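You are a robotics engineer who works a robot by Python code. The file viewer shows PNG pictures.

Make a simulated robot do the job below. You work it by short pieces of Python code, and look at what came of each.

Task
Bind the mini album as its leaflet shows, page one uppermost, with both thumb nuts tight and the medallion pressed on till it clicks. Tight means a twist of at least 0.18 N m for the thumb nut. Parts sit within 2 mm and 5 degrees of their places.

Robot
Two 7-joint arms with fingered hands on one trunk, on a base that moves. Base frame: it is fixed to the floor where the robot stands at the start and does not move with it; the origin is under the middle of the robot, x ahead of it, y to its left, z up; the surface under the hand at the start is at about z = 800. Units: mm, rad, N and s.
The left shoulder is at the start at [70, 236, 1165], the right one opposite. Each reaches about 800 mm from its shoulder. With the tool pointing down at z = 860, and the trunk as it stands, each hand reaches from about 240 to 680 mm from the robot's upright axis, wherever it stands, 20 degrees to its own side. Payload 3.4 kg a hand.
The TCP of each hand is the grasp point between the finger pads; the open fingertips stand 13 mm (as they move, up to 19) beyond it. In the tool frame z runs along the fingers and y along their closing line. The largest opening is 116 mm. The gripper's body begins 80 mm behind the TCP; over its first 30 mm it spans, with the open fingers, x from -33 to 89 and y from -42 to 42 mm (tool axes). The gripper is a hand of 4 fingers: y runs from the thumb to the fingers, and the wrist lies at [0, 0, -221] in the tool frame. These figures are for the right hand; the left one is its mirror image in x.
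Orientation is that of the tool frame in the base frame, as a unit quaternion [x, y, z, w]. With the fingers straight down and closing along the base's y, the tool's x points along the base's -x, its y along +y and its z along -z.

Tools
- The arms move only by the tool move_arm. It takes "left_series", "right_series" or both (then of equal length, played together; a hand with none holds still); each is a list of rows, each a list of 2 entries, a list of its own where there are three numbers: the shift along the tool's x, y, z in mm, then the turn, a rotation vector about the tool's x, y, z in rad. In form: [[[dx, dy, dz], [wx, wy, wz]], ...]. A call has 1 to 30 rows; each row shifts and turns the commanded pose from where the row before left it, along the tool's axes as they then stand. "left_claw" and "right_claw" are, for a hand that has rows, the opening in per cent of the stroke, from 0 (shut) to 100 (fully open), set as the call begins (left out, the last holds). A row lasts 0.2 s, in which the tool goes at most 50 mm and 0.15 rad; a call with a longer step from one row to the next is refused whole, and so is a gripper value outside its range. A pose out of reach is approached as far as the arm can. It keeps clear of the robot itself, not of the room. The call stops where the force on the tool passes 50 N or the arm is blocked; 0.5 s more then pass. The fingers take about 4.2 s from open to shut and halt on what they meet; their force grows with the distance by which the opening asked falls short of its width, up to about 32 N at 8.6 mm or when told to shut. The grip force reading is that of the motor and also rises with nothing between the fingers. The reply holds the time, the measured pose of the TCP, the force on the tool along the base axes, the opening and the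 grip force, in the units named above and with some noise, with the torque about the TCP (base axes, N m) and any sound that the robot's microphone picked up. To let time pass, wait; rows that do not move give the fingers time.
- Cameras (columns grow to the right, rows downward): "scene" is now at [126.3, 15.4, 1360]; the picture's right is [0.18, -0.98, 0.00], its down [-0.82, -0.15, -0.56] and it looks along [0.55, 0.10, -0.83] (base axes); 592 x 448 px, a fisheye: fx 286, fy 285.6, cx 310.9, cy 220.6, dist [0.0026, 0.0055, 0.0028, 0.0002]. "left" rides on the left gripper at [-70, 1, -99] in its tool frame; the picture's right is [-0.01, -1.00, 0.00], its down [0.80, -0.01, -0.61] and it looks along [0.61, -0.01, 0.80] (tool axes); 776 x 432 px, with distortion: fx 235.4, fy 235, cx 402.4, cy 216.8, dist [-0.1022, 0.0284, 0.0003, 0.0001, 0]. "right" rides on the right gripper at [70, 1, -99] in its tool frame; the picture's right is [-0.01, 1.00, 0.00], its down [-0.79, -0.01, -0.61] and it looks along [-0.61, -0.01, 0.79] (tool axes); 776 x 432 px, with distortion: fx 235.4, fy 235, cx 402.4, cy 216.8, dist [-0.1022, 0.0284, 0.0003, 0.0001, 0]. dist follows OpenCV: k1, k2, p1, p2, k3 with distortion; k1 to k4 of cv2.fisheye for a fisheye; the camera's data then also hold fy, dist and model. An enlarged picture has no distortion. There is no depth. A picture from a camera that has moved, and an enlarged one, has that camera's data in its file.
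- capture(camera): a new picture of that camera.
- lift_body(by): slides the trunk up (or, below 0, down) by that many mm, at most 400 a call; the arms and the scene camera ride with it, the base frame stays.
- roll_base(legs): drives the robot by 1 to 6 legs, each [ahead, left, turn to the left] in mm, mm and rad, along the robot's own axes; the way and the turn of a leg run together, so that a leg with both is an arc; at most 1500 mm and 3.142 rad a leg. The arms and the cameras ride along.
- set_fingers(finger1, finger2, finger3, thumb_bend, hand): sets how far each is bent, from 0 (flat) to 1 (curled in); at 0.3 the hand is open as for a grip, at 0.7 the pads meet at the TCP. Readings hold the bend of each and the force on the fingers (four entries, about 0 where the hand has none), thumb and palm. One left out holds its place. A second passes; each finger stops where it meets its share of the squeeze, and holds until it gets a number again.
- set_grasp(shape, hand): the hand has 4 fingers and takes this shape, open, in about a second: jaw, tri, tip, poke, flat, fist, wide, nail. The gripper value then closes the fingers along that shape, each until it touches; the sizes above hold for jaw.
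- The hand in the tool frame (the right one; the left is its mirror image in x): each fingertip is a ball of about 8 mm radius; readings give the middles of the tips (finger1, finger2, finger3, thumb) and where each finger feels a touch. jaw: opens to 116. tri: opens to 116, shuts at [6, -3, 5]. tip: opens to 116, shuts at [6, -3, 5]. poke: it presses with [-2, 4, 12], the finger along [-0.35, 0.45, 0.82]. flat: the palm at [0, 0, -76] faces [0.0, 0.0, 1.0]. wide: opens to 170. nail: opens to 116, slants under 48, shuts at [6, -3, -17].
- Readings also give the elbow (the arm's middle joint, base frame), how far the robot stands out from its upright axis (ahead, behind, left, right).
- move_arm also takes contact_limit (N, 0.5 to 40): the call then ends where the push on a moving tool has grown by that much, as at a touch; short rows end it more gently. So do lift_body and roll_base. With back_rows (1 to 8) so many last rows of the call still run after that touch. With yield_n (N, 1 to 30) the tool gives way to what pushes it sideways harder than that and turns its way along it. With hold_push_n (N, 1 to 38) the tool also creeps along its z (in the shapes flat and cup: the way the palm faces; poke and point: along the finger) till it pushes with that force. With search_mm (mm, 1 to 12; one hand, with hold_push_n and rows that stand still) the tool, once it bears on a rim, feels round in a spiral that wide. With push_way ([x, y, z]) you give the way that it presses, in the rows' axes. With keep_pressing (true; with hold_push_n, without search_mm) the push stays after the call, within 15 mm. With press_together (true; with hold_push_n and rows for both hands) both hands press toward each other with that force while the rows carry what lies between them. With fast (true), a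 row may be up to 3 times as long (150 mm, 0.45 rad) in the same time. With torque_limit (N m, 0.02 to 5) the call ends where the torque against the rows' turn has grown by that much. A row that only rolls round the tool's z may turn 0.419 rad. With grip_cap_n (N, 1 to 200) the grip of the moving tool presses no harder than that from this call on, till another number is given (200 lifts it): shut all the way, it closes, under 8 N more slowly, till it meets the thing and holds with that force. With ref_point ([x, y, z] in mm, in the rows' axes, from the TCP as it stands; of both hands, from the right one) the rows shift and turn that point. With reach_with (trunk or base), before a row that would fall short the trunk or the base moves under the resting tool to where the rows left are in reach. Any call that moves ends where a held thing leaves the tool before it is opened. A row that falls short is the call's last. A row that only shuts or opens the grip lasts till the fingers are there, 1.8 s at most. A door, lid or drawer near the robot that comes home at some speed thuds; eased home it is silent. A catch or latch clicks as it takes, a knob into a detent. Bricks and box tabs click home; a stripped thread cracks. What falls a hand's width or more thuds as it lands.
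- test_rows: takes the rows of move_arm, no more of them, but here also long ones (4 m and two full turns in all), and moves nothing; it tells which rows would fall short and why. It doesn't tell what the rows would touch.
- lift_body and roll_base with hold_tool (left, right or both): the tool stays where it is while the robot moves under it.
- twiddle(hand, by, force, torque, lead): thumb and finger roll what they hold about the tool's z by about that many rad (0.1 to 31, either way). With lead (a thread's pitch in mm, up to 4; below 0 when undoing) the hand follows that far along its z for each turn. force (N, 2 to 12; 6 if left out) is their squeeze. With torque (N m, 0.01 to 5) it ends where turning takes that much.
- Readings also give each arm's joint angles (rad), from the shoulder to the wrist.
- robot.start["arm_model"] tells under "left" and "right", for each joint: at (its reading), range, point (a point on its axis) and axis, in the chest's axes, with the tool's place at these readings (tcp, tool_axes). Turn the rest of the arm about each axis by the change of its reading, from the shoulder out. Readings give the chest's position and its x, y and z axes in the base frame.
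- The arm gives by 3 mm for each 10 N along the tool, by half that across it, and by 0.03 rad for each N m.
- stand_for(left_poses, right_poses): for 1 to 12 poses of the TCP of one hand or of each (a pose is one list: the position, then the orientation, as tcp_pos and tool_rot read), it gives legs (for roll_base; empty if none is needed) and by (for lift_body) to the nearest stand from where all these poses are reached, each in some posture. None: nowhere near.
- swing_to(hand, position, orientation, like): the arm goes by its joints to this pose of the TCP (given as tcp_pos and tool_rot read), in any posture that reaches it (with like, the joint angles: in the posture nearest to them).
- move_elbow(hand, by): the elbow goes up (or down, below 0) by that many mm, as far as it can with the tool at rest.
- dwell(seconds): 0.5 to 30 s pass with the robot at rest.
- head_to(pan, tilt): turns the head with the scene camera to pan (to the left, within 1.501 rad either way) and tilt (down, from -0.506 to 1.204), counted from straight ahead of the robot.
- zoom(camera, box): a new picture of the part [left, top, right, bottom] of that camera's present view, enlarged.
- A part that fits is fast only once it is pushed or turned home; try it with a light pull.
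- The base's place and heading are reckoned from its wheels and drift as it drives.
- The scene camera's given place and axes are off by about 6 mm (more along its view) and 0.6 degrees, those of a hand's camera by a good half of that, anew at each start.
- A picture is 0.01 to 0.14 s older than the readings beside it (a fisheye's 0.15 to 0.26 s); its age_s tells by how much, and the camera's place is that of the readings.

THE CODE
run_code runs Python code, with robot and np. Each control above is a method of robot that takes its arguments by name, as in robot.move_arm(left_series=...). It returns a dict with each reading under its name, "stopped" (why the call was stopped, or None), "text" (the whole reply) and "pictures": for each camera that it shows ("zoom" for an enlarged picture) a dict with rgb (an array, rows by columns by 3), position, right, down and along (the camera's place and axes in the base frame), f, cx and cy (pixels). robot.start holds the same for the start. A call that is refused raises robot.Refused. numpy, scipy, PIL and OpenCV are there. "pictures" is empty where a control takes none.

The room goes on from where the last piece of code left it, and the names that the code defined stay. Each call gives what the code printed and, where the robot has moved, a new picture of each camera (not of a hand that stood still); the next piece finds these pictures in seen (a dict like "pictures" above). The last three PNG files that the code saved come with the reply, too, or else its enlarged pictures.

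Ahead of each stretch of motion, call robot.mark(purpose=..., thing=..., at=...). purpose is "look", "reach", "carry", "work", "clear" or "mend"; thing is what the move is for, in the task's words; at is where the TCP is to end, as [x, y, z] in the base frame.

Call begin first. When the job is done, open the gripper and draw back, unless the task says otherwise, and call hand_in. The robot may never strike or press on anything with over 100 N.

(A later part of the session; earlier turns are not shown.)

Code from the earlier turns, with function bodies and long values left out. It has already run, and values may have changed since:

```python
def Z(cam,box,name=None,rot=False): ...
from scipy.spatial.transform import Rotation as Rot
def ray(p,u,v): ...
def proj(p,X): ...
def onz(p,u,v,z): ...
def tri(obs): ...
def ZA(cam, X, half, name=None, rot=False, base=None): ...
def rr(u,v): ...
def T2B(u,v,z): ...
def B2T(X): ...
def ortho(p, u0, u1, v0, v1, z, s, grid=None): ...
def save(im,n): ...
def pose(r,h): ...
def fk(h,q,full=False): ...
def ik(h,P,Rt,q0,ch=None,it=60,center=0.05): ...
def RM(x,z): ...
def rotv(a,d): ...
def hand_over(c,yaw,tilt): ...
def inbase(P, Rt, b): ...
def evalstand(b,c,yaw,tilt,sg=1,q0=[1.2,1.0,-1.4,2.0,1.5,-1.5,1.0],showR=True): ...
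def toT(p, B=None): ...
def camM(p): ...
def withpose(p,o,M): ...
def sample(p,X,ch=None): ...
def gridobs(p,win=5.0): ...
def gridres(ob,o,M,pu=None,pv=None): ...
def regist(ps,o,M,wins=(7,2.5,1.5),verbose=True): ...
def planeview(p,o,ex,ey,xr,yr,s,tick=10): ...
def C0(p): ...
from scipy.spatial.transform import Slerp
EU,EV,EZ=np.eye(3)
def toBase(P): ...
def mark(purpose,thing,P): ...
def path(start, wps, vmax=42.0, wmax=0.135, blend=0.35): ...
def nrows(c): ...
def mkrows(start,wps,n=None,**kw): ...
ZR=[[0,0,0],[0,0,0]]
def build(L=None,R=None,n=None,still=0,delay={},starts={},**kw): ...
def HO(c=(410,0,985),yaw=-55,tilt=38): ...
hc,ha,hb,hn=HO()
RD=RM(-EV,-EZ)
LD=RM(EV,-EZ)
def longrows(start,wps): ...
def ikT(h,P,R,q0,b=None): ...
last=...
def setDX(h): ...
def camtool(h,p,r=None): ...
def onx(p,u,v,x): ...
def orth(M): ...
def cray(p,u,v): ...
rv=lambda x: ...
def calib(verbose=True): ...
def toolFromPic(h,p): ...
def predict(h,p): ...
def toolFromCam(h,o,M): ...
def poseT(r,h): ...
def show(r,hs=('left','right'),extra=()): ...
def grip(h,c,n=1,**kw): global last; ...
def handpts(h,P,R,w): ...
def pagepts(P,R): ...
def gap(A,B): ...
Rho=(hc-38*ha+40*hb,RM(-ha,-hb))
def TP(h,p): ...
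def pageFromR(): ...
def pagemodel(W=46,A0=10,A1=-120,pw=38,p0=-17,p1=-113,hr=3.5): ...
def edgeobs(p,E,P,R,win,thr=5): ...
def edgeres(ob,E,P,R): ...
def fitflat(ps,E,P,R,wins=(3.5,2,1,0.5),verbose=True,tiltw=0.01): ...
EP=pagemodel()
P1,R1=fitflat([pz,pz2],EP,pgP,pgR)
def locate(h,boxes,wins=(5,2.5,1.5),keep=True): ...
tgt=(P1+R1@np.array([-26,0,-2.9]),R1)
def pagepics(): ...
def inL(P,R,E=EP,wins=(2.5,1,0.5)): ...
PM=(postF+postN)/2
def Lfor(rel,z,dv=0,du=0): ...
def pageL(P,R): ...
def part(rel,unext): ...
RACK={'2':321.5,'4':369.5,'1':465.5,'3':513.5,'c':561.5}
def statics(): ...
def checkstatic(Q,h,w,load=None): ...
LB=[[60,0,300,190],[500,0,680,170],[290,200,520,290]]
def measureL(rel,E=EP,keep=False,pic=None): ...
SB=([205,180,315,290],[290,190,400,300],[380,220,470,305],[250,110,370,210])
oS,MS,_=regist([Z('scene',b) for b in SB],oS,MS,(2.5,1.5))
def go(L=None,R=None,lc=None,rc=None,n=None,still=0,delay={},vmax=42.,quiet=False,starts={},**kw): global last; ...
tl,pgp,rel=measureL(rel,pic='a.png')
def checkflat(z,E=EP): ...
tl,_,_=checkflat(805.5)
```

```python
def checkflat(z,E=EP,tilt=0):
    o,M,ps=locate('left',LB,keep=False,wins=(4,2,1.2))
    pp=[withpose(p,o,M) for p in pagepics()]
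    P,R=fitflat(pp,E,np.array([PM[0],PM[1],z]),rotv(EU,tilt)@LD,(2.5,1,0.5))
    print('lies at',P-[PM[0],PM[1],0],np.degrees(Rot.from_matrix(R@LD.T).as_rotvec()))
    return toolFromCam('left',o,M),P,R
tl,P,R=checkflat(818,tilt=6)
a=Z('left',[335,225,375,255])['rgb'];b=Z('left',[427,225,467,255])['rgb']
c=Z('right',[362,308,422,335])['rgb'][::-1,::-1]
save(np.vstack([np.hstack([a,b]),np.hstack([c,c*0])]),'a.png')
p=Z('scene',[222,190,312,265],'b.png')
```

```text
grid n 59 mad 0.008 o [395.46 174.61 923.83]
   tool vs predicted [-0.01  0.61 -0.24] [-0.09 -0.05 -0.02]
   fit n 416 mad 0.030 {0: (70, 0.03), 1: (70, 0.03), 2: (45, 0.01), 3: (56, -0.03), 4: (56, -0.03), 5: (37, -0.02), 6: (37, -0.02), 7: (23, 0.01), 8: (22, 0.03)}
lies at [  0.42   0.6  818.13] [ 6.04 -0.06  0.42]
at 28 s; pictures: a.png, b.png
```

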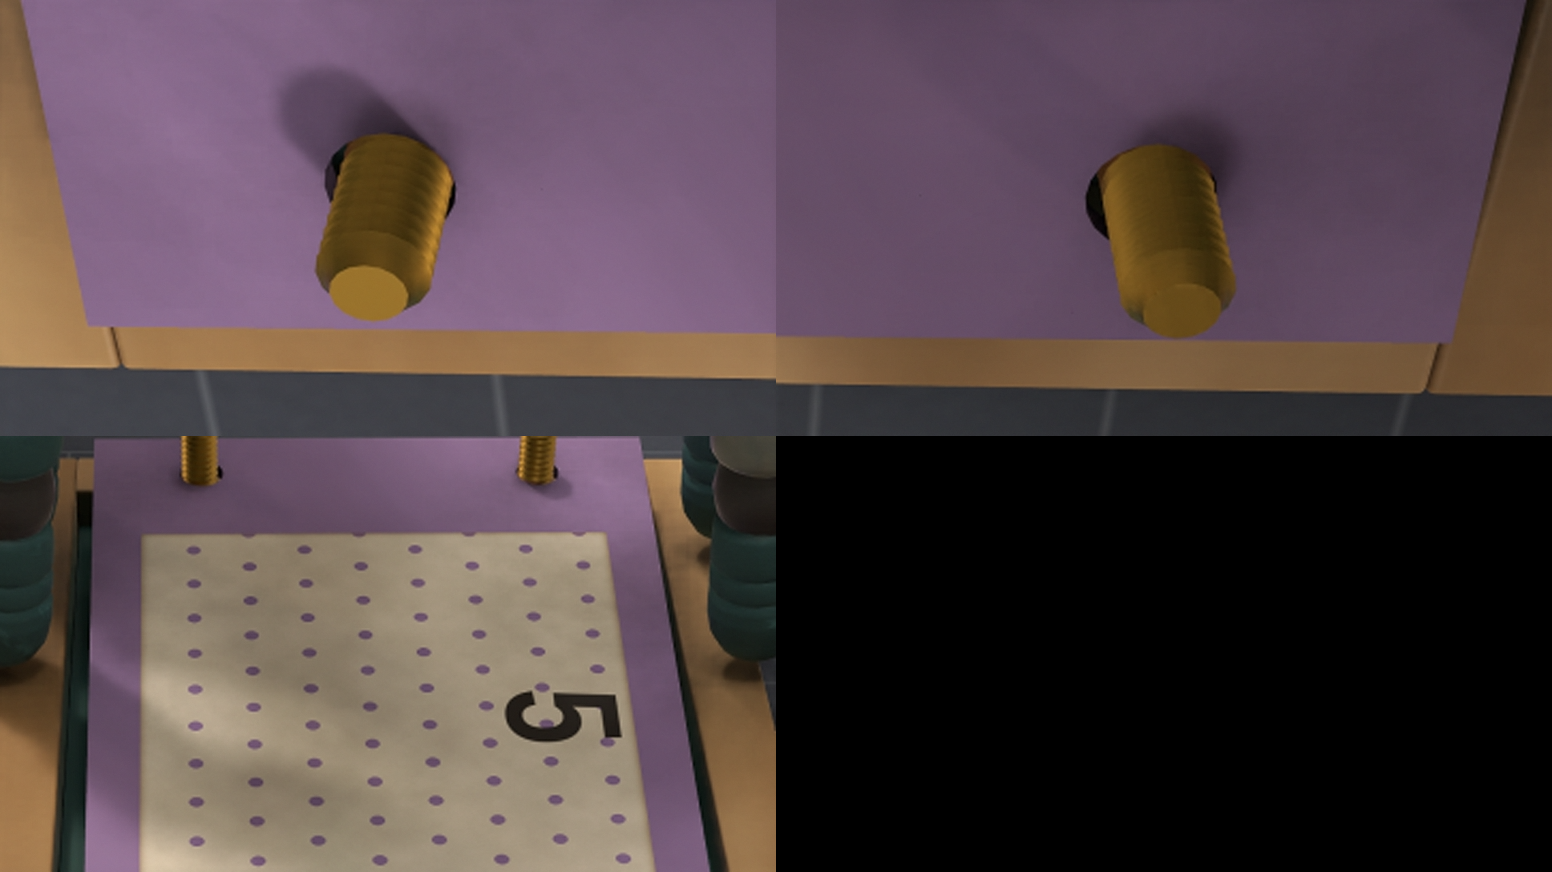

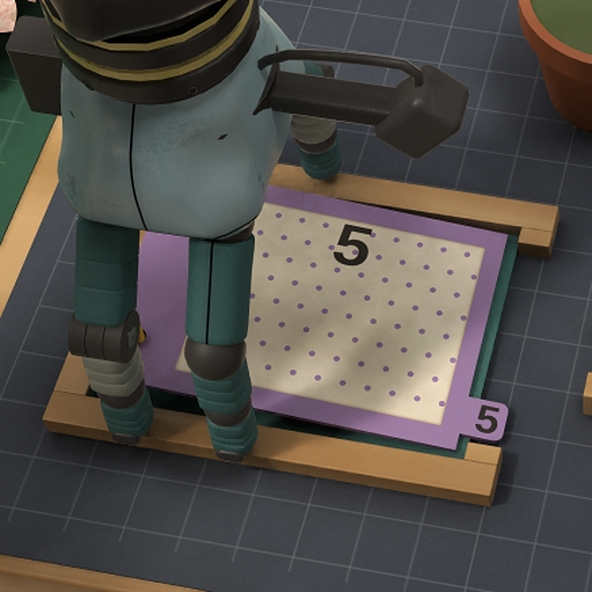

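```python
def pressdown(tl,ztop,name,lim=4):
    global last
    mark('work',name,(PM[0],PM[1]-33,ztop+13))
    up=(np.array([PM[0],PM[1]-33,838.]),LD)
    go(L=[up],starts={'left':tl},n=3,quiet=True)
    last=robot.move_arm(left_series=[ZR],left_claw=45)
    print(last['left_width'],last['left_fingertips'],last['left_finger forces'])
    go(L=[((PM[0],PM[1]-33,ztop+11),LD)],starts={'left':up},n=8,contact_limit=lim)
pressdown(tl,805.5,'page 5')
p=Z('right',[350,290,435,365],'b.png',True)
tl,P,R=checkflat(805.5)
```

```text
51.4 [[-18.9, 33.8, 3.4], [18.9, 33.7, 4.5], [19.2, -34.4, 4.8], [-19.0, -34.2, 4.1]] [0.0, 0.1, 0.0, 0.0, 0.1, 0.0]
t 32.1 stopped: stopped in row 6 (left hand): the force on the tool changed by as much as was asked; the commanded pose now lies on the row's line, as far along as the tool got
  left T [396.2 238.7 830. ] F [-0.3, 0.6, 0.2] Tq [-0.04, 0.03, -0.01] w 52.3 grip 0.0 [0.1, 0.0, 0.1, 0.0, 0.1, 0.0] q [ 0.99  0.85 -1.22  1.86  1.18 -1.57  0.94]
  * stopped in row 6 (left hand) the force on the tool changed by as much as was asked; the commanded pose now lies on the row's line, as far along as the tool got
   err left [ 0.68 -1.32 13.51] [ 0.28 -0.17  0.16]
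   grid n 65 mad 0.008 o [395.19 167.65 930.42]
   tool vs predicted [-0.32 -0.   -0.4 ] [-0.04 -0.02 -0.13]
   fit n 327 mad 0.030 {0: (47, 0.03), 1: (55, 0.02), 2: (32, 0.0), 3: (43, -0.04), 4: (44, -0.03), 5: (37, 0.01), 6: (37, 0.0), 7: (19, 0.04), 8: (13, 0.06)}
lies at [ -0.08   0.47 804.95] [-0.06  0.06  0.55]
at 32 s; pictures: scene, left, b.png
```

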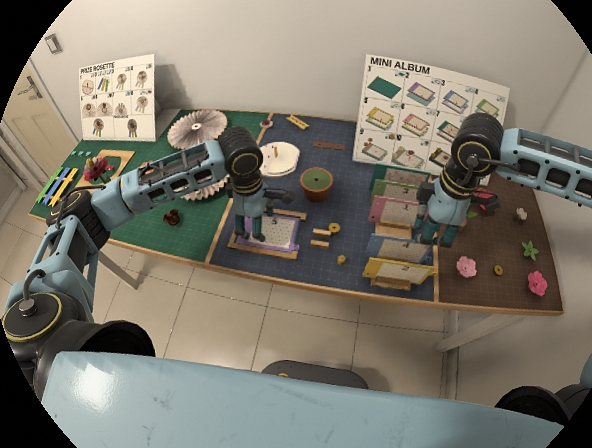

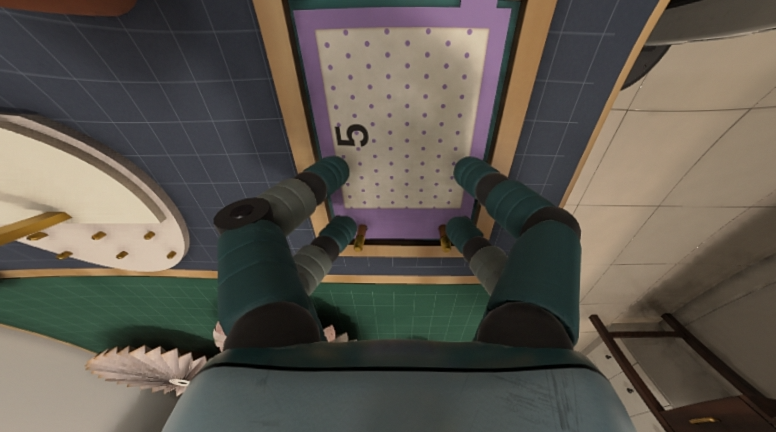

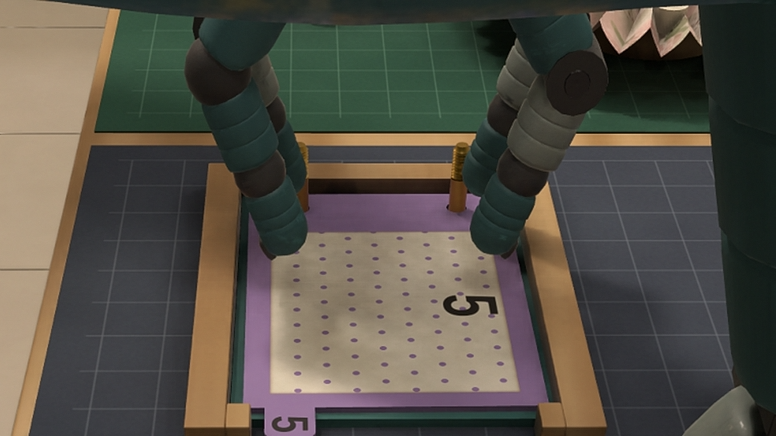

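```python
Lpre=(tgt[0]+55*hn,tgt[1]);PG_HO=(P1.copy(),R1.copy())
def fetch(name,key,u,ztcp=894,vtcp=-111.5,Rh=None,lc=90):
    global last
    Rh=Rh or Rho
    o,M,_=locate('right',[[100,40,380,150],[350,40,570,130],[330,190,490,350]],keep=False);tr=toolFromCam('right',o,M);print('R',tr[0])
    mark('reach',name,(u,vtcp,ztcp))
    up=(np.array([tl[0][0],tl[0][1]-5,872.]),LD);dn=(np.array([u,vtcp,ztcp]),RD)
    go(L=[up],R=[dn],lc=lc,vmax=16,starts={'left':tl,'right':tr})
    if last['stopped']: return
    grip('right',0,grip_cap_n=16)
    RACK.pop(key,None)
    wR=[(dn[0]+[0,0,24],RD,14),((u,vtcp,ztcp+131),RD,35),Rh]
    wL=[((400,160,975),Slerp([0,1],Rot.from_matrix([LD,Lpre[1]]))(0.55).as_matrix()),Lpre]
    sts={'left':up,'right':dn}
    a,Q=build(L=wL,R=wR,starts=sts)
    g=[min(gap(handpts('left',*l,110),pagepts(*r)) for l,r in zip(Q['left'],Q['right'])),min(gap(handpts('left',*l,110),handpts('right',*r,0)) for l,r in zip(Q['left'],Q['right'])),checkstatic(Q,'left',116),min(gap(statics(),pagepts(*r)) for r in Q['right'])]
    print('gaps',np.round(g,1))
    if min(g)<7 or min(np.array(last['right_finger forces'])[[0,1,2,4]])<5: print('HOLD');return
    mark('carry',name,Rh[0]);go(L=wL,R=wR,starts=sts)
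    return True
def seepage(P,R,E=EP):
    pz=TP('left',Z('left',[290,10,520,235]));pz2=TP('left',Z('left',[300,120,510,235]))
    P,R=fitflat([pz,pz2],E,P,R,(3.5,3,2,1,0.5))
    save(planeview(pz,P,-R[:,0],-R[:,1],(-20,140),(-55,55),5),'b.png');print('page',P,np.degrees(Rot.from_matrix(PG_HO[1].T@R).as_rotvec()));return P,R
if fetch('page 4','4',370): P1,R1=seepage(*PG_HO)
```

```text
grid n 168 mad 0.032 o [ 370.82 -178.54 1029.94]
   tool vs predicted [ 0.25 -0.65 -1.18] [-0.06  0.07  0.01]
R [ 372.4  -111.63  933.66]
t 33.6 stopped: None
  left T [393.5 233.2 873.1] F [1.1, -0.1, -0.2] Tq [-0.03, -0.02, -0.02] w 104.4 grip 0.1 [0.1, 0.0, 0.1, 0.1, 0.1, 0.0] q [ 1.04  0.86 -1.17  1.92  1.24 -1.66  0.97]
  right T [ 368.7 -110.9  894.6] F [-0.4, -0.2, 0.0] Tq [-0.02, -0.01, -0.05] w 13.5 grip 0.0 [0.0, 0.1, 0.0, 0.0, 0.1, 0.0] q [ 1.92  0.75 -2.11  2.   -1.46  1.2   1.17]
   err left [-2.35 -0.46  1.13] [-0.27 -0.29  0.06]
   err right [-1.25  0.58  0.58] [-0.17 -0.17 -0.22]
t 35.0 stopped: None
  right T [ 368.7 -110.9  894.5] F [-0.2, -0.1, -0.6] Tq [0.0, -0.02, 0.01] w 0.2 grip 15.4 [15.4, 14.5, 14.1, 0.0, 15.6, 0.0] q [ 1.92  0.75 -2.11  2.   -1.46  1.2   1.17]
  * left_mean force [-0.03, -0.13, 0.23]
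  * right_mean force [0.01, -0.07, 0.25]
  * right_touch [[19.4, 1.3, 4.8], [-18.3, 1.8, 4.4], [-18.5, 0.4, 3.6], [17.9, -0.3, 4.1]]
   right_fingertips [[19.3, 6.8, 5.1], [-18.6, 7.7, 4.1], [-18.8, -4.4, 3.8], [17.7, -5.8, 4.3]]
gaps [35.4 10.5 44.5 26.7]
t 38.5 stopped: None
  left T [ 407.    54.3 1022.6] F [-0.5, -0.5, 0.7] Tq [0.02, 0.02, -0.03] w 104.4 grip 0.1 [0.0, 0.1, 0.1, 0.1, 0.0, 0.0] q [ 1.01  0.87 -1.03  2.27  1.07 -0.98  0.36]
  right T [ 391.8  -43.2 1016.9] F [0.7, 0.0, 0.1] Tq [0.01, -0.03, -0.03] w 1.3 grip 2.8 [0.0, 0.1, 0.0, 0.0, 0.0, 0.1] q [ 1.88  0.71 -1.92  1.56 -0.66  1.35  1.63]
   err left [-1.37  1.04  1.48] [-0.07 -0.22  0.  ]
   err right [-1.16 -1.25  0.35] [0.04 0.06 0.09]
   fit n 214 mad 0.195 {0: (57, 0.08), 1: (28, 0.01), 2: (28, -0.34), 3: (29, -0.14), 4: (12, -0.09), 5: (16, 0.01), 6: (7, -0.02), 7: (17, 0.02), 8: (20, -0.15)}
page [453.06  33.04 986.68] [-4.53  2.38  0.83]
at 39 s; pictures: scene, right, left, b.png
```

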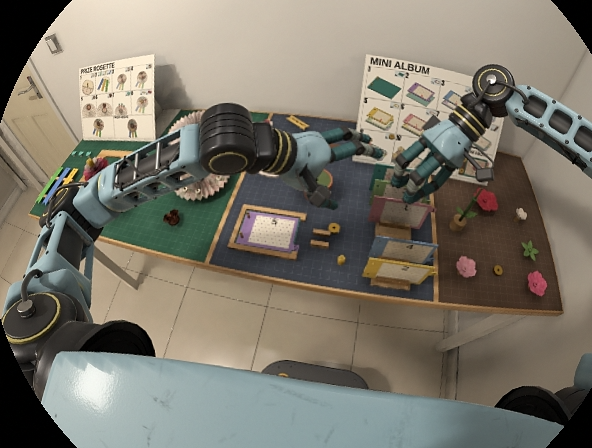

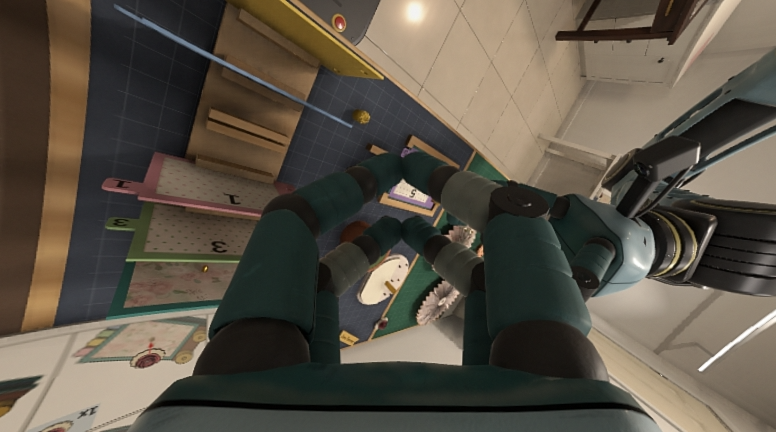

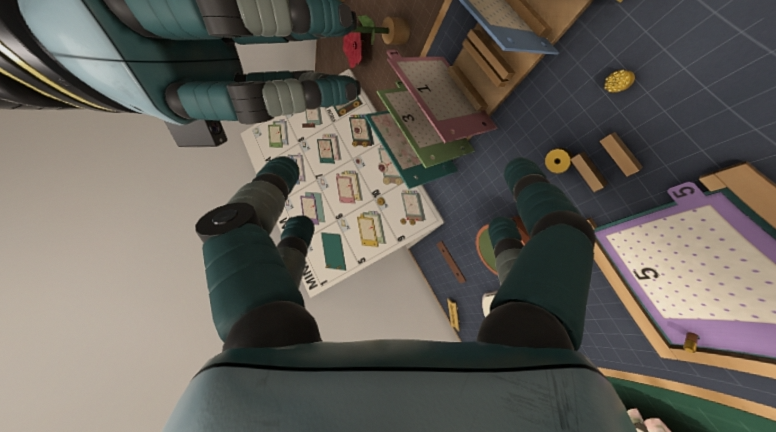

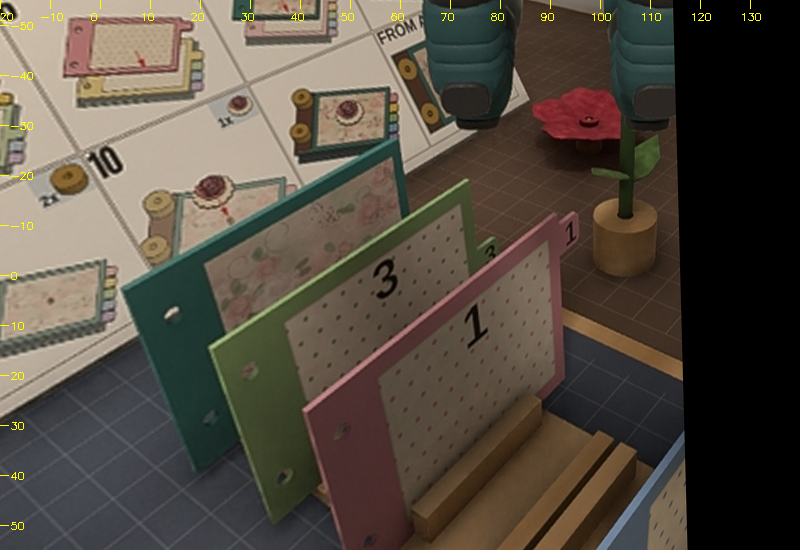

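```python
print(last['text'])
oS,MS,_=regist([Z('scene',b) for b in SB],oS,MS,(2.5,1.5))
ps_=withpose(Z('scene',[358,215,448,295],'a.png'),oS,MS)
oR,MR,psR=locate('right',[[60,0,400,200],[300,170,500,340]],keep=False);save(psR[0]['rgb'],'b.png')
oL,ML,psL=locate('left',[[500,0,776,180],[400,130,560,300],[440,0,590,100]],keep=False);save(psL[2]['rgb'],'c.png')
```

```text
time_s: 38.5
left_tcp_pos: [383.2, 151.3, 1021.6]
left_tool_rot: [0.817, 0.366, 0.178, 0.41]
left_force: [-0.5, -0.5, 0.7]
left_torque: [0.02, 0.02, -0.03]
left_width: 104.4
left_finger_force: 0.1
left_shape: jaw
left_bend: [0.34, 0.34, 0.34, 0.34]
left_finger forces: [0.0, 0.1, 0.1, 0.1, 0.0, 0.0]
left_fingertips: [[-18.2, 60.3, 3.7], [18.9, 59.8, 3.9], [18.7, -60.2, 5.0], [-19.4, -60.4, 5.2]]
left_joint angles: [1.014, 0.871, -1.033, 2.271, 1.07, -0.976, 0.356]
left_elbow: [77.5, 500.6, 1072.1]
right_tcp_pos: [392.6, 50.8, 1018.1]
right_tool_rot: [-0.388, 0.862, 0.298, -0.134]
right_force: [0.7, 0.0, 0.1]
right_torque: [0.01, -0.03, -0.03]
right_width: 1.3
right_finger_force: 2.8
right_shape: jaw
right_bend: [0.71, 0.71, 0.71, 0.71]
right_finger forces: [0.0, 0.1, 0.0, 0.0, 0.0, 0.1]
right_fingertips: [[18.5, 7.0, 3.8], [-18.8, 5.7, 2.8], [-19.7, -6.7, 3.1], [17.7, -5.8, 4.3]]
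right_joint angles: [1.883, 0.709, -1.916, 1.557, -0.661, 1.354, 1.632]
right_elbow: [312.7, -284.8, 1223.9]
left joints allow a turn about the tool's z of: [5.061, -3.316]
right joints allow a turn about the tool's z of: [1.745, -4.887]
trunk travel left (down, up): [-672.0, 268.0]
robot x, y, heading: [-57.4, 30.3, 0.24]
stands out: [581.0, 263.0, 501.0, 468.0]
chest position: [-56.0, 33.2, 1166.0]
chest axes: [[0.972, 0.2349, -0.0027], [-0.2349, 0.972, 0.0], [0.0027, 0.0006, 1.0]]
head pan, tilt: [0.185, 0.977]
   grid n 537 mad 0.070 o [  74.24   56.29 1370.05]
   grid n 203 mad 0.037 o [ 371.86 -128.65 1093.9 ]
   tool vs predicted [1.73 1.06 0.89] [ 0.05 -0.24 -0.01]
   grid n 344 mad 0.033 o [ 303.31   81.8  1083.46]
   tool vs predicted [-0.27  0.54 -0.72] [ 0.06  0.13 -0.01]
at 39 s; pictures: a.png, b.png, c.png
```

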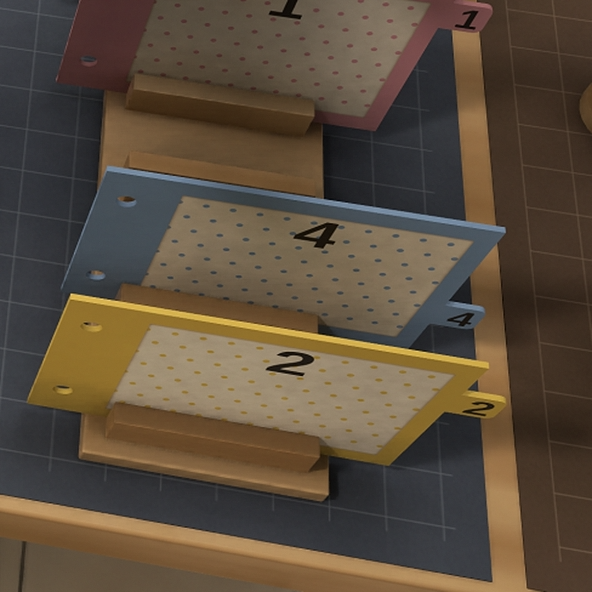

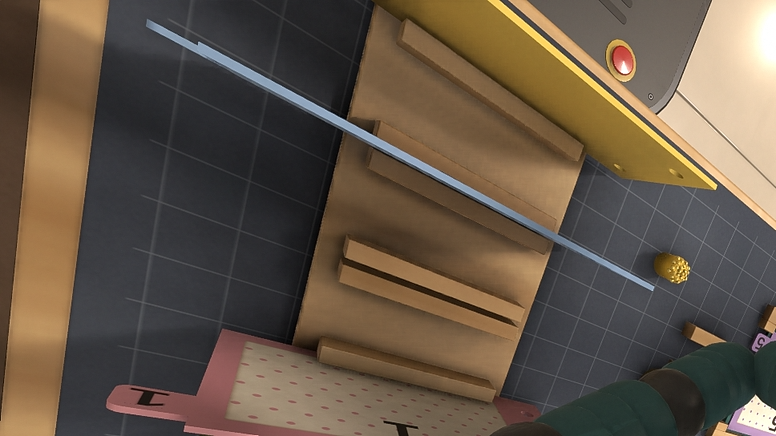

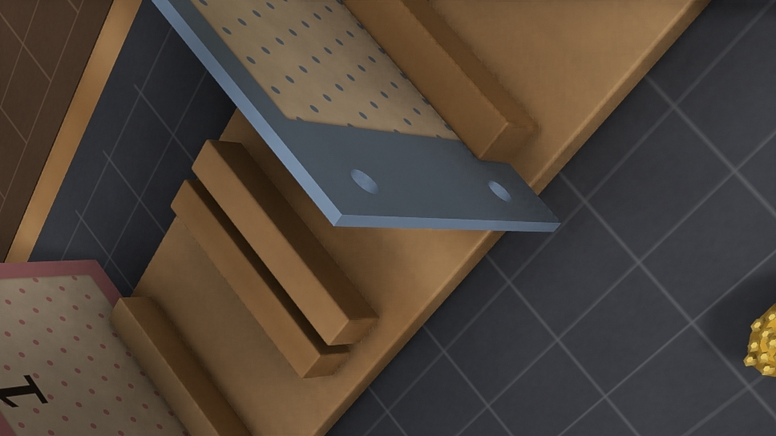

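```python
def rackR(lean=0): return rotv(EV,lean)@np.stack([EV,EZ,EU],1)
print('TL',tri([(ps_,106,170),(psL[2],342,214)]),'BL',tri([(ps_,62,290),(psL[2],560,223)]),'TR',tri([(ps_,505,232),(psR[0],149,19)]))
P4,R4=fitflat([ps_,psL[2]],EP,np.array([369.5,-26,854.]),rackR(1),(3.5,2,1,0.5));print('page4',P4,np.degrees(Rot.from_matrix(R4@rackR().T).as_rotvec()))
Pq,Rq=fitflat([ps_],EP,np.array([318.,-19,854.]),rackR(-1.5),(2,1,0.5),tiltw=0.3);print('page2',Pq,np.degrees(Rot.from_matrix(Rq@rackR().T).as_rotvec()))
# empty slot of page 5: top corners of the two rails
for a,b in [((348,235),(207,139)),((343,256),(192,168)),((341,263),(186,179)),((338,283),(171,205)),((522,306),(349,318)),((516,321),(327,345)),((517,327),(322,352)),((512,342),(303,377))]:
    print(tri([(psR[0],*a),(psL[2],*b)]))
a=planeview(psR[0],(0,0,818),-EV,-EU,(20,130),(-480,-300),6,10);b=planeview(psL[2],(0,0,818),-EV,-EU,(20,130),(-480,-300),6,10)
save(np.hstack([a,b]),'a.png')
```

```text
TL (array([367.07, -17.36, 900.36]), [0.05, 0.05]) BL (array([367.52, -17.95, 808.28]), [0.42, 0.42]) TR (array([ 369.56, -152.4 ,  895.32]), [2.94, 2.94])
   fit n 320 mad 0.146 {0: (64, -0.02), 1: (63, -0.02), 2: (59, 0.1), 3: (20, 0.04), 4: (15, 0.14), 5: (33, -0.18), 6: (33, 0.31), 7: (11, -0.25), 8: (22, -0.09)}
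page4 [370.27 -28.74 850.77] [-0.22  1.52 -0.12]
   fit n 299 mad 0.163 {0: (63, 0.08), 1: (19, 0.05), 2: (45, 0.42), 3: (47, -0.26), 4: (10, -0.2), 5: (37, -0.3), 6: (33, -0.01), 7: (21, -0.03), 8: (24, -0.03)}
page2 [319.   -18.93 852.75] [ 0.01 -1.39  0.  ]
(array([ 406.77, -109.9 ,  823.25]), [0.76, 0.76])
(array([ 415.24, -109.93,  822.56]), [0.14, 0.14])
(array([ 418.34, -109.99,  822.44]), [0.13, 0.13])
(array([ 426.21, -109.58,  823.15]), [0.43, 0.43])
(array([407.24, -38.91, 822.08]), [0.41, 0.41])
(array([415.82, -39.13, 821.65]), [0.26, 0.26])
(array([417.94, -38.31, 822.85]), [0.3, 0.3])
(array([426.35, -38.14, 822.45]), [0.63, 0.63])
at 39 s; pictures: a.png
```

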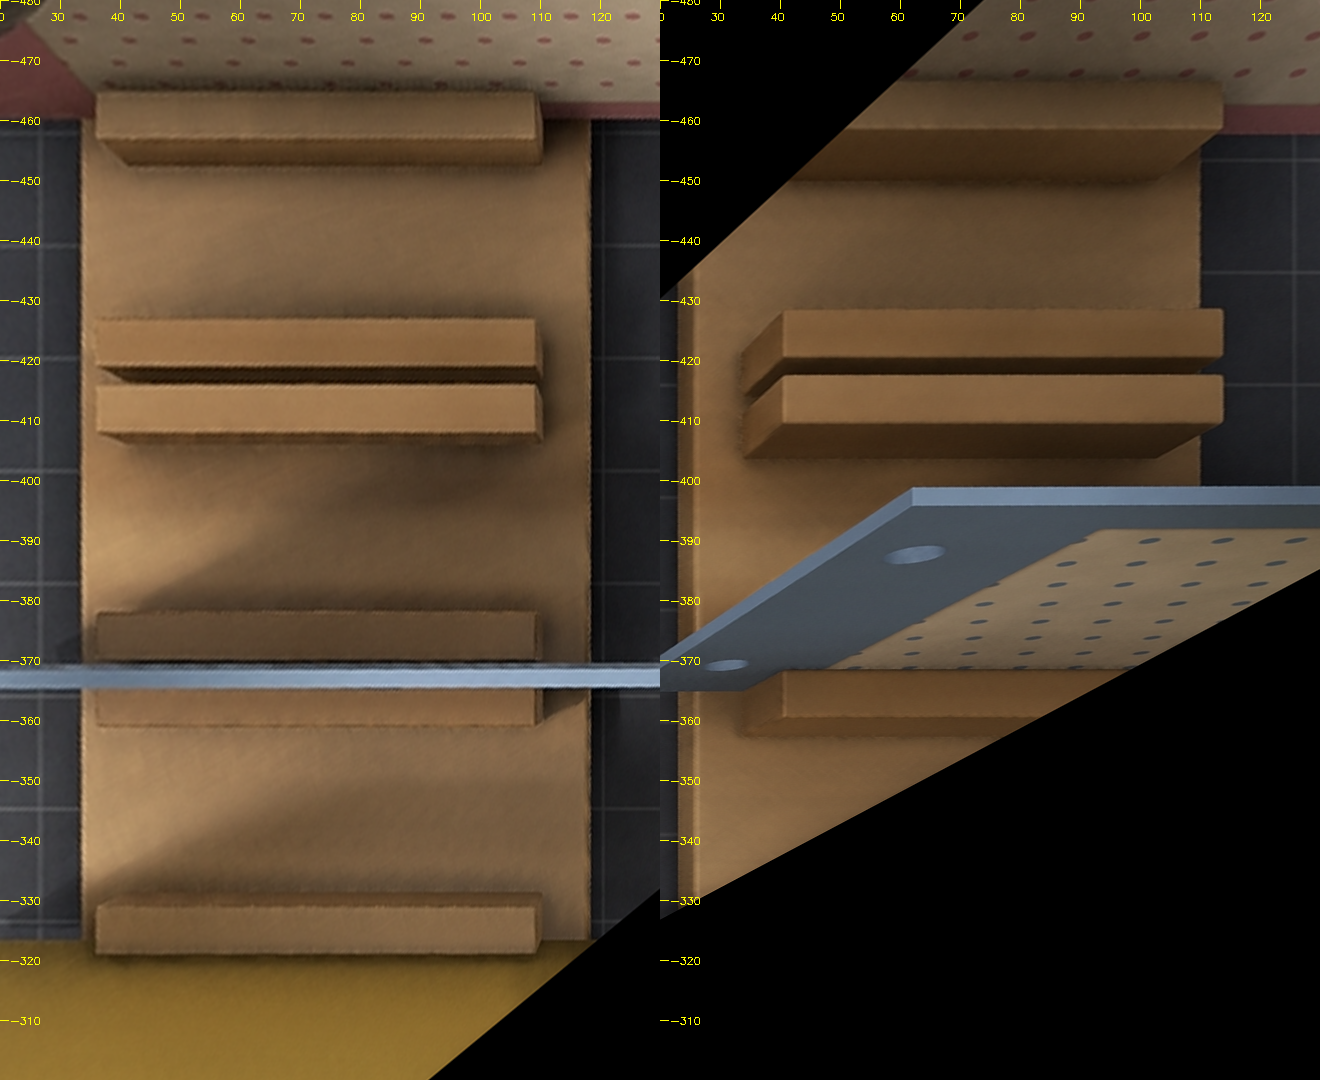

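```python
RACK['4']=368.6
mark('mend','page 4',(368.6,-120,890))
go(R=[((369,-120,1005),RD),((368.6,-120,925),RD,35)],rc=11,starts={'right':toolFromCam('right',oR,MR)})
RB=[[100,40,380,150],[350,40,570,130],[330,190,490,350]]
def whereR(keep=False):
    o,M,_=locate('right',RB,keep=keep);tr=toolFromCam('right',o,M);print('R',tr[0],np.degrees(Rot.from_matrix(tr[1]@RD.T).as_rotvec()));return tr
tr=whereR(True)
```

```text
t 41.6 stopped: None
  right T [ 369.5 -120.3  926. ] F [0.5, -0.5, -1.4] Tq [0.03, 0.0, -0.01] w 12.1 grip 0.1 [0.0, 0.0, 0.1, 0.1, 0.1, 0.0] q [ 1.98  0.8  -2.08  2.02 -1.4   1.26  1.13]
   err right [ 0.91 -0.28  0.96] [ 0.16  0.27 -0.2 ]
   grid n 153 mad 0.036 o [ 368.37 -187.85 1022.29]
   tool vs predicted [-0.38 -0.25  0.33] [-0.08 -0.    0.04]
R [ 369.13 -120.53  926.29] [ 0.07  0.27 -0.16]
at 42 s; pictures: scene, right, 265_zoom.png, 266_zoom.png, 267_zoom.png
```

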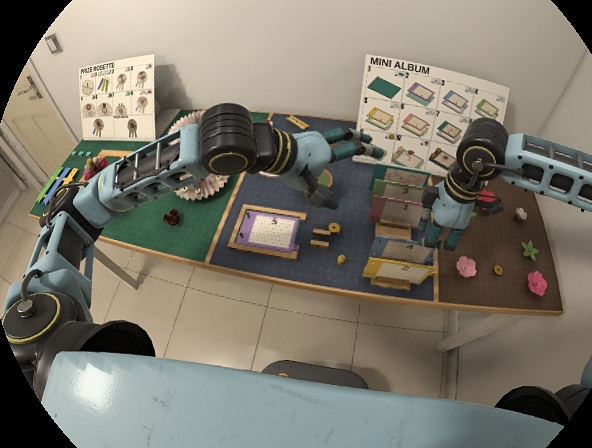

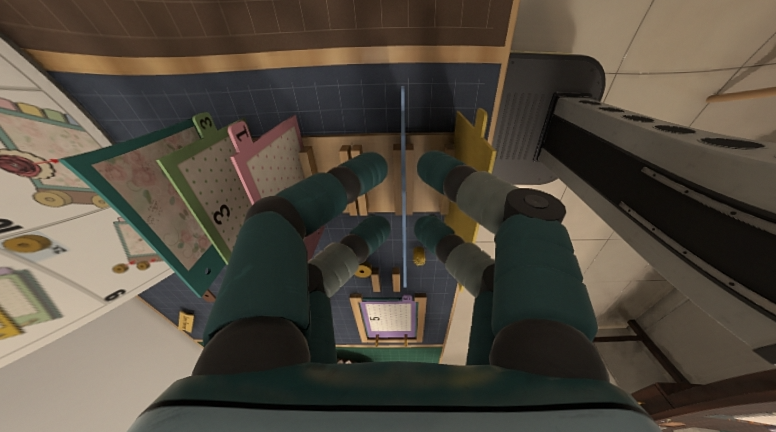

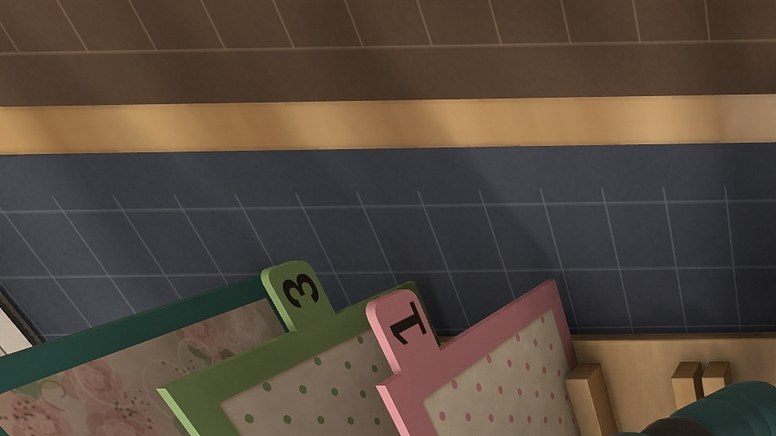

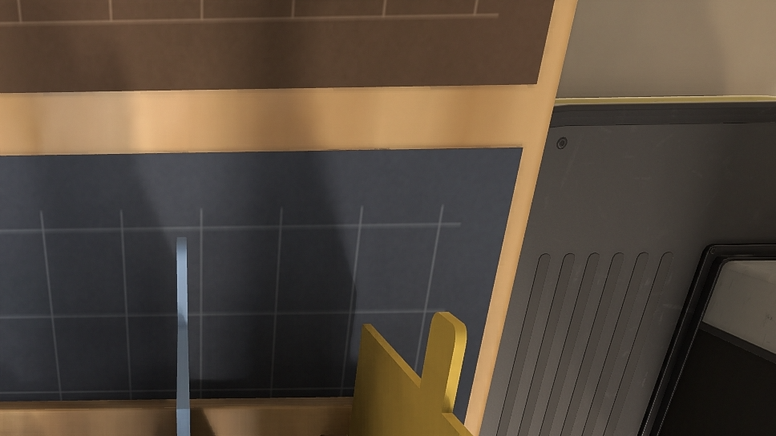

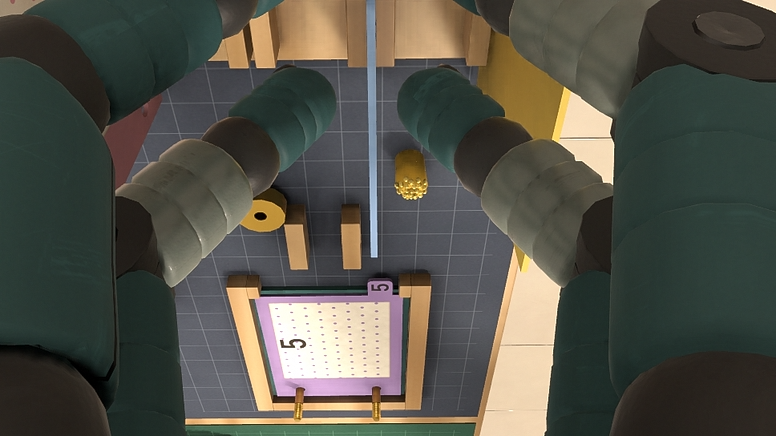

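```python
go(R=[((368.6,-120,890),RD)],starts={'right':tr},vmax=14)
grip('right',0,grip_cap_n=16)
tr=whereR()
a=Z('right',[330,70,480,330])['rgb']
mark('carry','page 4',Rho[0])
go(R=[(tr[0]+[0,0,20],tr[1])],starts={'right':tr},n=6,contact_limit=4)
b=Z('right',[330,70,480,330])['rgb'];save(np.hstack([a[:,200:576],b[:,200:576]]),'a.png')
p=Z('scene',[358,215,448,295],'b.png')
```

```text
t 43.0 stopped: None
  right T [ 367.4 -120.4  888.3] F [0.3, -0.3, 0.7] Tq [0.0, 0.0, 0.0] w 12.1 grip 0.1 [0.0, 0.0, 0.0, 0.0, 0.0, 0.0] q [ 1.91  0.78 -2.12  2.02 -1.49  1.19  1.16]
   err right [-1.25 -0.44 -1.72] [-0.24 -0.16  0.32]
t 44.4 stopped: None
  right T [ 367.2 -120.6  888. ] F [0.2, -0.6, 0.2] Tq [-0.01, -0.01, -0.02] w 0.0 grip 16.0 [16.0, 14.4, 14.7, 0.0, 15.8, 0.0] q [ 1.91  0.78 -2.12  2.02 -1.49  1.19  1.16]
  * left_mean force [-0.08, -0.16, 0.18]
  * right_mean force [-0.14, -0.02, 0.12]
  * right_touch [[19.9, 1.1, 3.8], [-19.1, 1.5, 3.9], [-18.6, -1.3, 3.6], [18.6, -1.5, 3.7]]
   right_fingertips [[19.2, 6.5, 4.6], [-18.6, 6.3, 4.9], [-19.2, -6.1, 4.2], [18.1, -6.6, 3.8]]
   grid n 100 mad 0.023 o [ 366.28 -186.82  984.17]
   tool vs predicted [ 0.19  0.37 -0.31] [-0.11 -0.02 -0.07]
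R [ 367.37 -120.24  887.66] [-0.37 -0.2   0.23]
t 46.0 stopped: None
  right T [ 366.  -120.3  908.6] F [1.1, 0.3, 0.2] Tq [-0.03, -0.04, 0.02] w 0.0 grip 15.4 [16.0, 14.5, 14.5, 0.0, 16.0, 0.1] q [ 1.94  0.79 -2.1   2.03 -1.45  1.23  1.15]
  * right_touch [[19.2, 1.0, 4.0], [-19.3, 1.1, 3.8], [-18.4, -0.4, 4.5], [18.0, -1.1, 4.2]]
   err right [-1.33 -0.04  0.92] [-0.05  0.01  0.05]
at 46 s; pictures: scene, right, a.png, b.png
```

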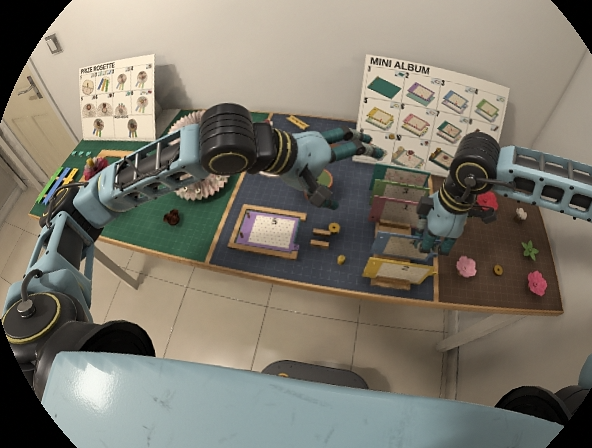

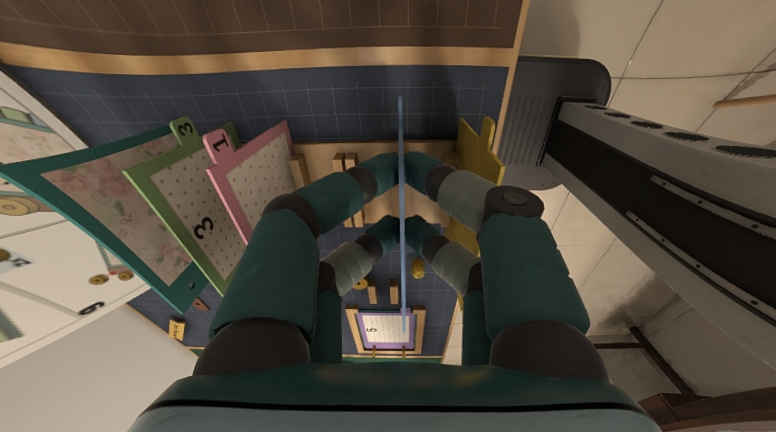

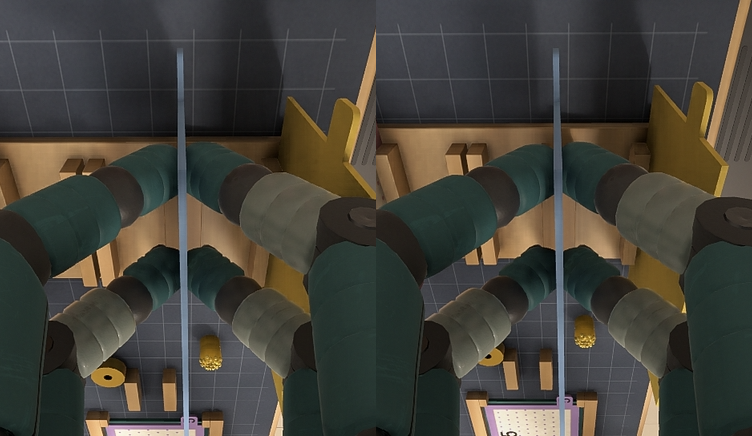

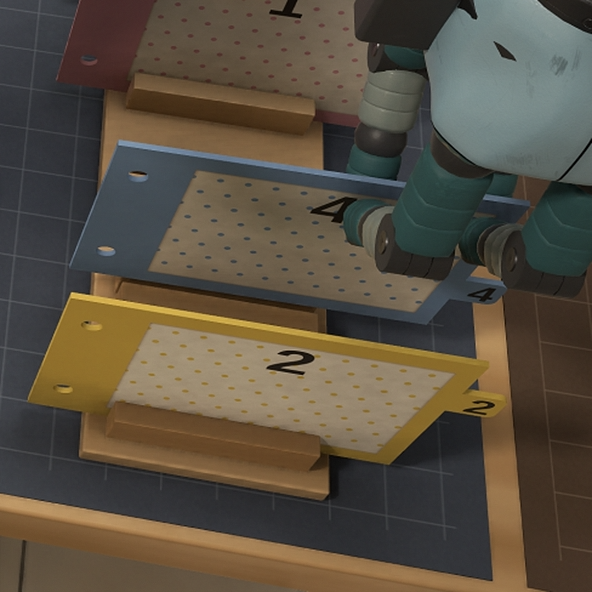

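```python
RACK.pop('4',None)
def present(name,depth,moveL=False,dv=0,half=46):
    P,R=poseT(last,'right')
    Rh=(hc-(38+dv)*ha+(half+0.5-depth)*hb,Rho[1])
    wR=[((P[0],P[1],1022),RD,35),Rh]
    wL=[((400,160,975),Slerp([0,1],Rot.from_matrix([LD,Lpre[1]]))(0.55).as_matrix()),Lpre] if moveL else None
    a,Q=build(L=wL,R=wR)
    QL=Q['left'] if moveL else [poseT(last,'left')]*len(Q['right'])
    g=[min(gap(handpts('left',*l,110),pagepts(*r)) for l,r in zip(QL,Q['right'])),min(gap(handpts('left',*l,110),handpts('right',*r,0)) for l,r in zip(QL,Q['right'])),min(gap(statics(),pagepts(*r)) for r in Q['right'])]
    print('gaps',np.round(g,1))
    if min(g)<6 or min(np.array(last['right_finger forces'])[[0,1,2,4]])<5: print('HOLD');return
    mark('carry',name,Rh[0]);go(L=wL,R=wR)
    return not last['stopped'] and min(np.array(last['right_finger forces'])[[0,1,2,4]])>5
FIT={}
_ff=fitflat
def fitflat(ps,E,P,R,wins=(3.5,2,1,0.5),verbose=True,tiltw=0.01):
    P,R=_ff(ps,E,P,R,wins,False,tiltw)
    ob=np.array(sum([edgeobs(p,E,P,R,wins[-1]) for p in ps],[]));r=edgeres(ob,E,P,R);tg=E[ob[:,6].astype(int),4]
    FIT['mad']=np.median(np.abs(r));FIT['n']={int(t):int(((tg==t)&(np.abs(r)<0.2)).sum()) for t in np.unique(E[:,4])}
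    FIT['ok']=FIT['mad']<0.1 and FIT['n'].get(2,99)>20 and FIT['n'].get(5,99)>20
    if verbose: print('   fit mad %.3f'%FIT['mad'],FIT['ok'],{int(t):(FIT['n'][int(t)],round(float(np.median(r[tg==t])),2)) for t in np.unique(tg)})
    return P,R
def comein(name,P,R,E=EP,lc=90,depth=2.6,x=26):
    t=(P+R@np.array([-x,0,-depth]),R)
    mark('reach',name,t[0]);go(L=[t],lc=lc,vmax=20)
    return inL(P,R,E,(3,2,1,0.5))
if present('page 4',12.3):
    P1,R1=seepage(*PG_HO)
    if FIT['ok']: P2,R2,rel=comein('page 4',P1,R1)
p=Z('right',[330,170,480,360],'a.png')
```

```text
gaps [26.2  9.9 22. ]
t 49.3 stopped: None
  right T [ 391.9  -39.3 1012.6] F [-0.2, 0.4, 0.0] Tq [0.02, -0.02, 0.01] w 0.0 grip 15.9 [15.9, 14.4, 14.6, 0.0, 16.0, 0.0] q [ 1.9   0.7  -1.95  1.56 -0.64  1.33  1.62]
  * right_touch [[18.6, 0.9, 3.8], [-19.1, 1.1, 3.8], [-19.2, -1.2, 3.7], [18.3, -0.7, 4.5]]
   err right [ 1.   -0.3   0.67] [ 0.3   0.21 -0.03]
   fit mad 0.057 True {0: (75, 0.06), 1: (95, 0.06), 2: (78, 0.02), 3: (55, -0.03), 4: (62, -0.08), 5: (59, -0.02), 6: (29, -0.02), 7: (41, 0.0), 8: (43, -0.02)}
page [457.61  29.39 988.23] [-0.39  1.11  0.73]
t 50.8 stopped: None
  left T [434.3  16.9 987.6] F [1.4, 0.7, 0.5] Tq [-0.02, 0.02, 0.01] w 104.4 grip 0.1 [0.0, 0.0, 0.0, 0.1, 0.0, 0.1] q [ 0.99  0.7  -1.12  2.11  0.92 -0.95  0.35]
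  * right_touch [[17.7, 0.3, 3.6], [-19.2, 1.6, 2.8], [-17.8, -0.6, 3.9], [18.0, -2.1, 4.2]]
   err left [-0.81  0.75 -1.93] [-0.09  0.18 -0.3 ]
   fit mad 0.016 True {0: (57, 0.0), 1: (62, 0.01), 2: (45, 0.01), 3: (44, -0.01), 4: (56, -0.01), 5: (33, 0.01), 7: (24, -0.0), 8: (20, -0.01)}
page in L [26.23  0.31  1.69] [-0.06  0.74 -0.27]
at 51 s; pictures: scene, right, left, b.png, a.png
```

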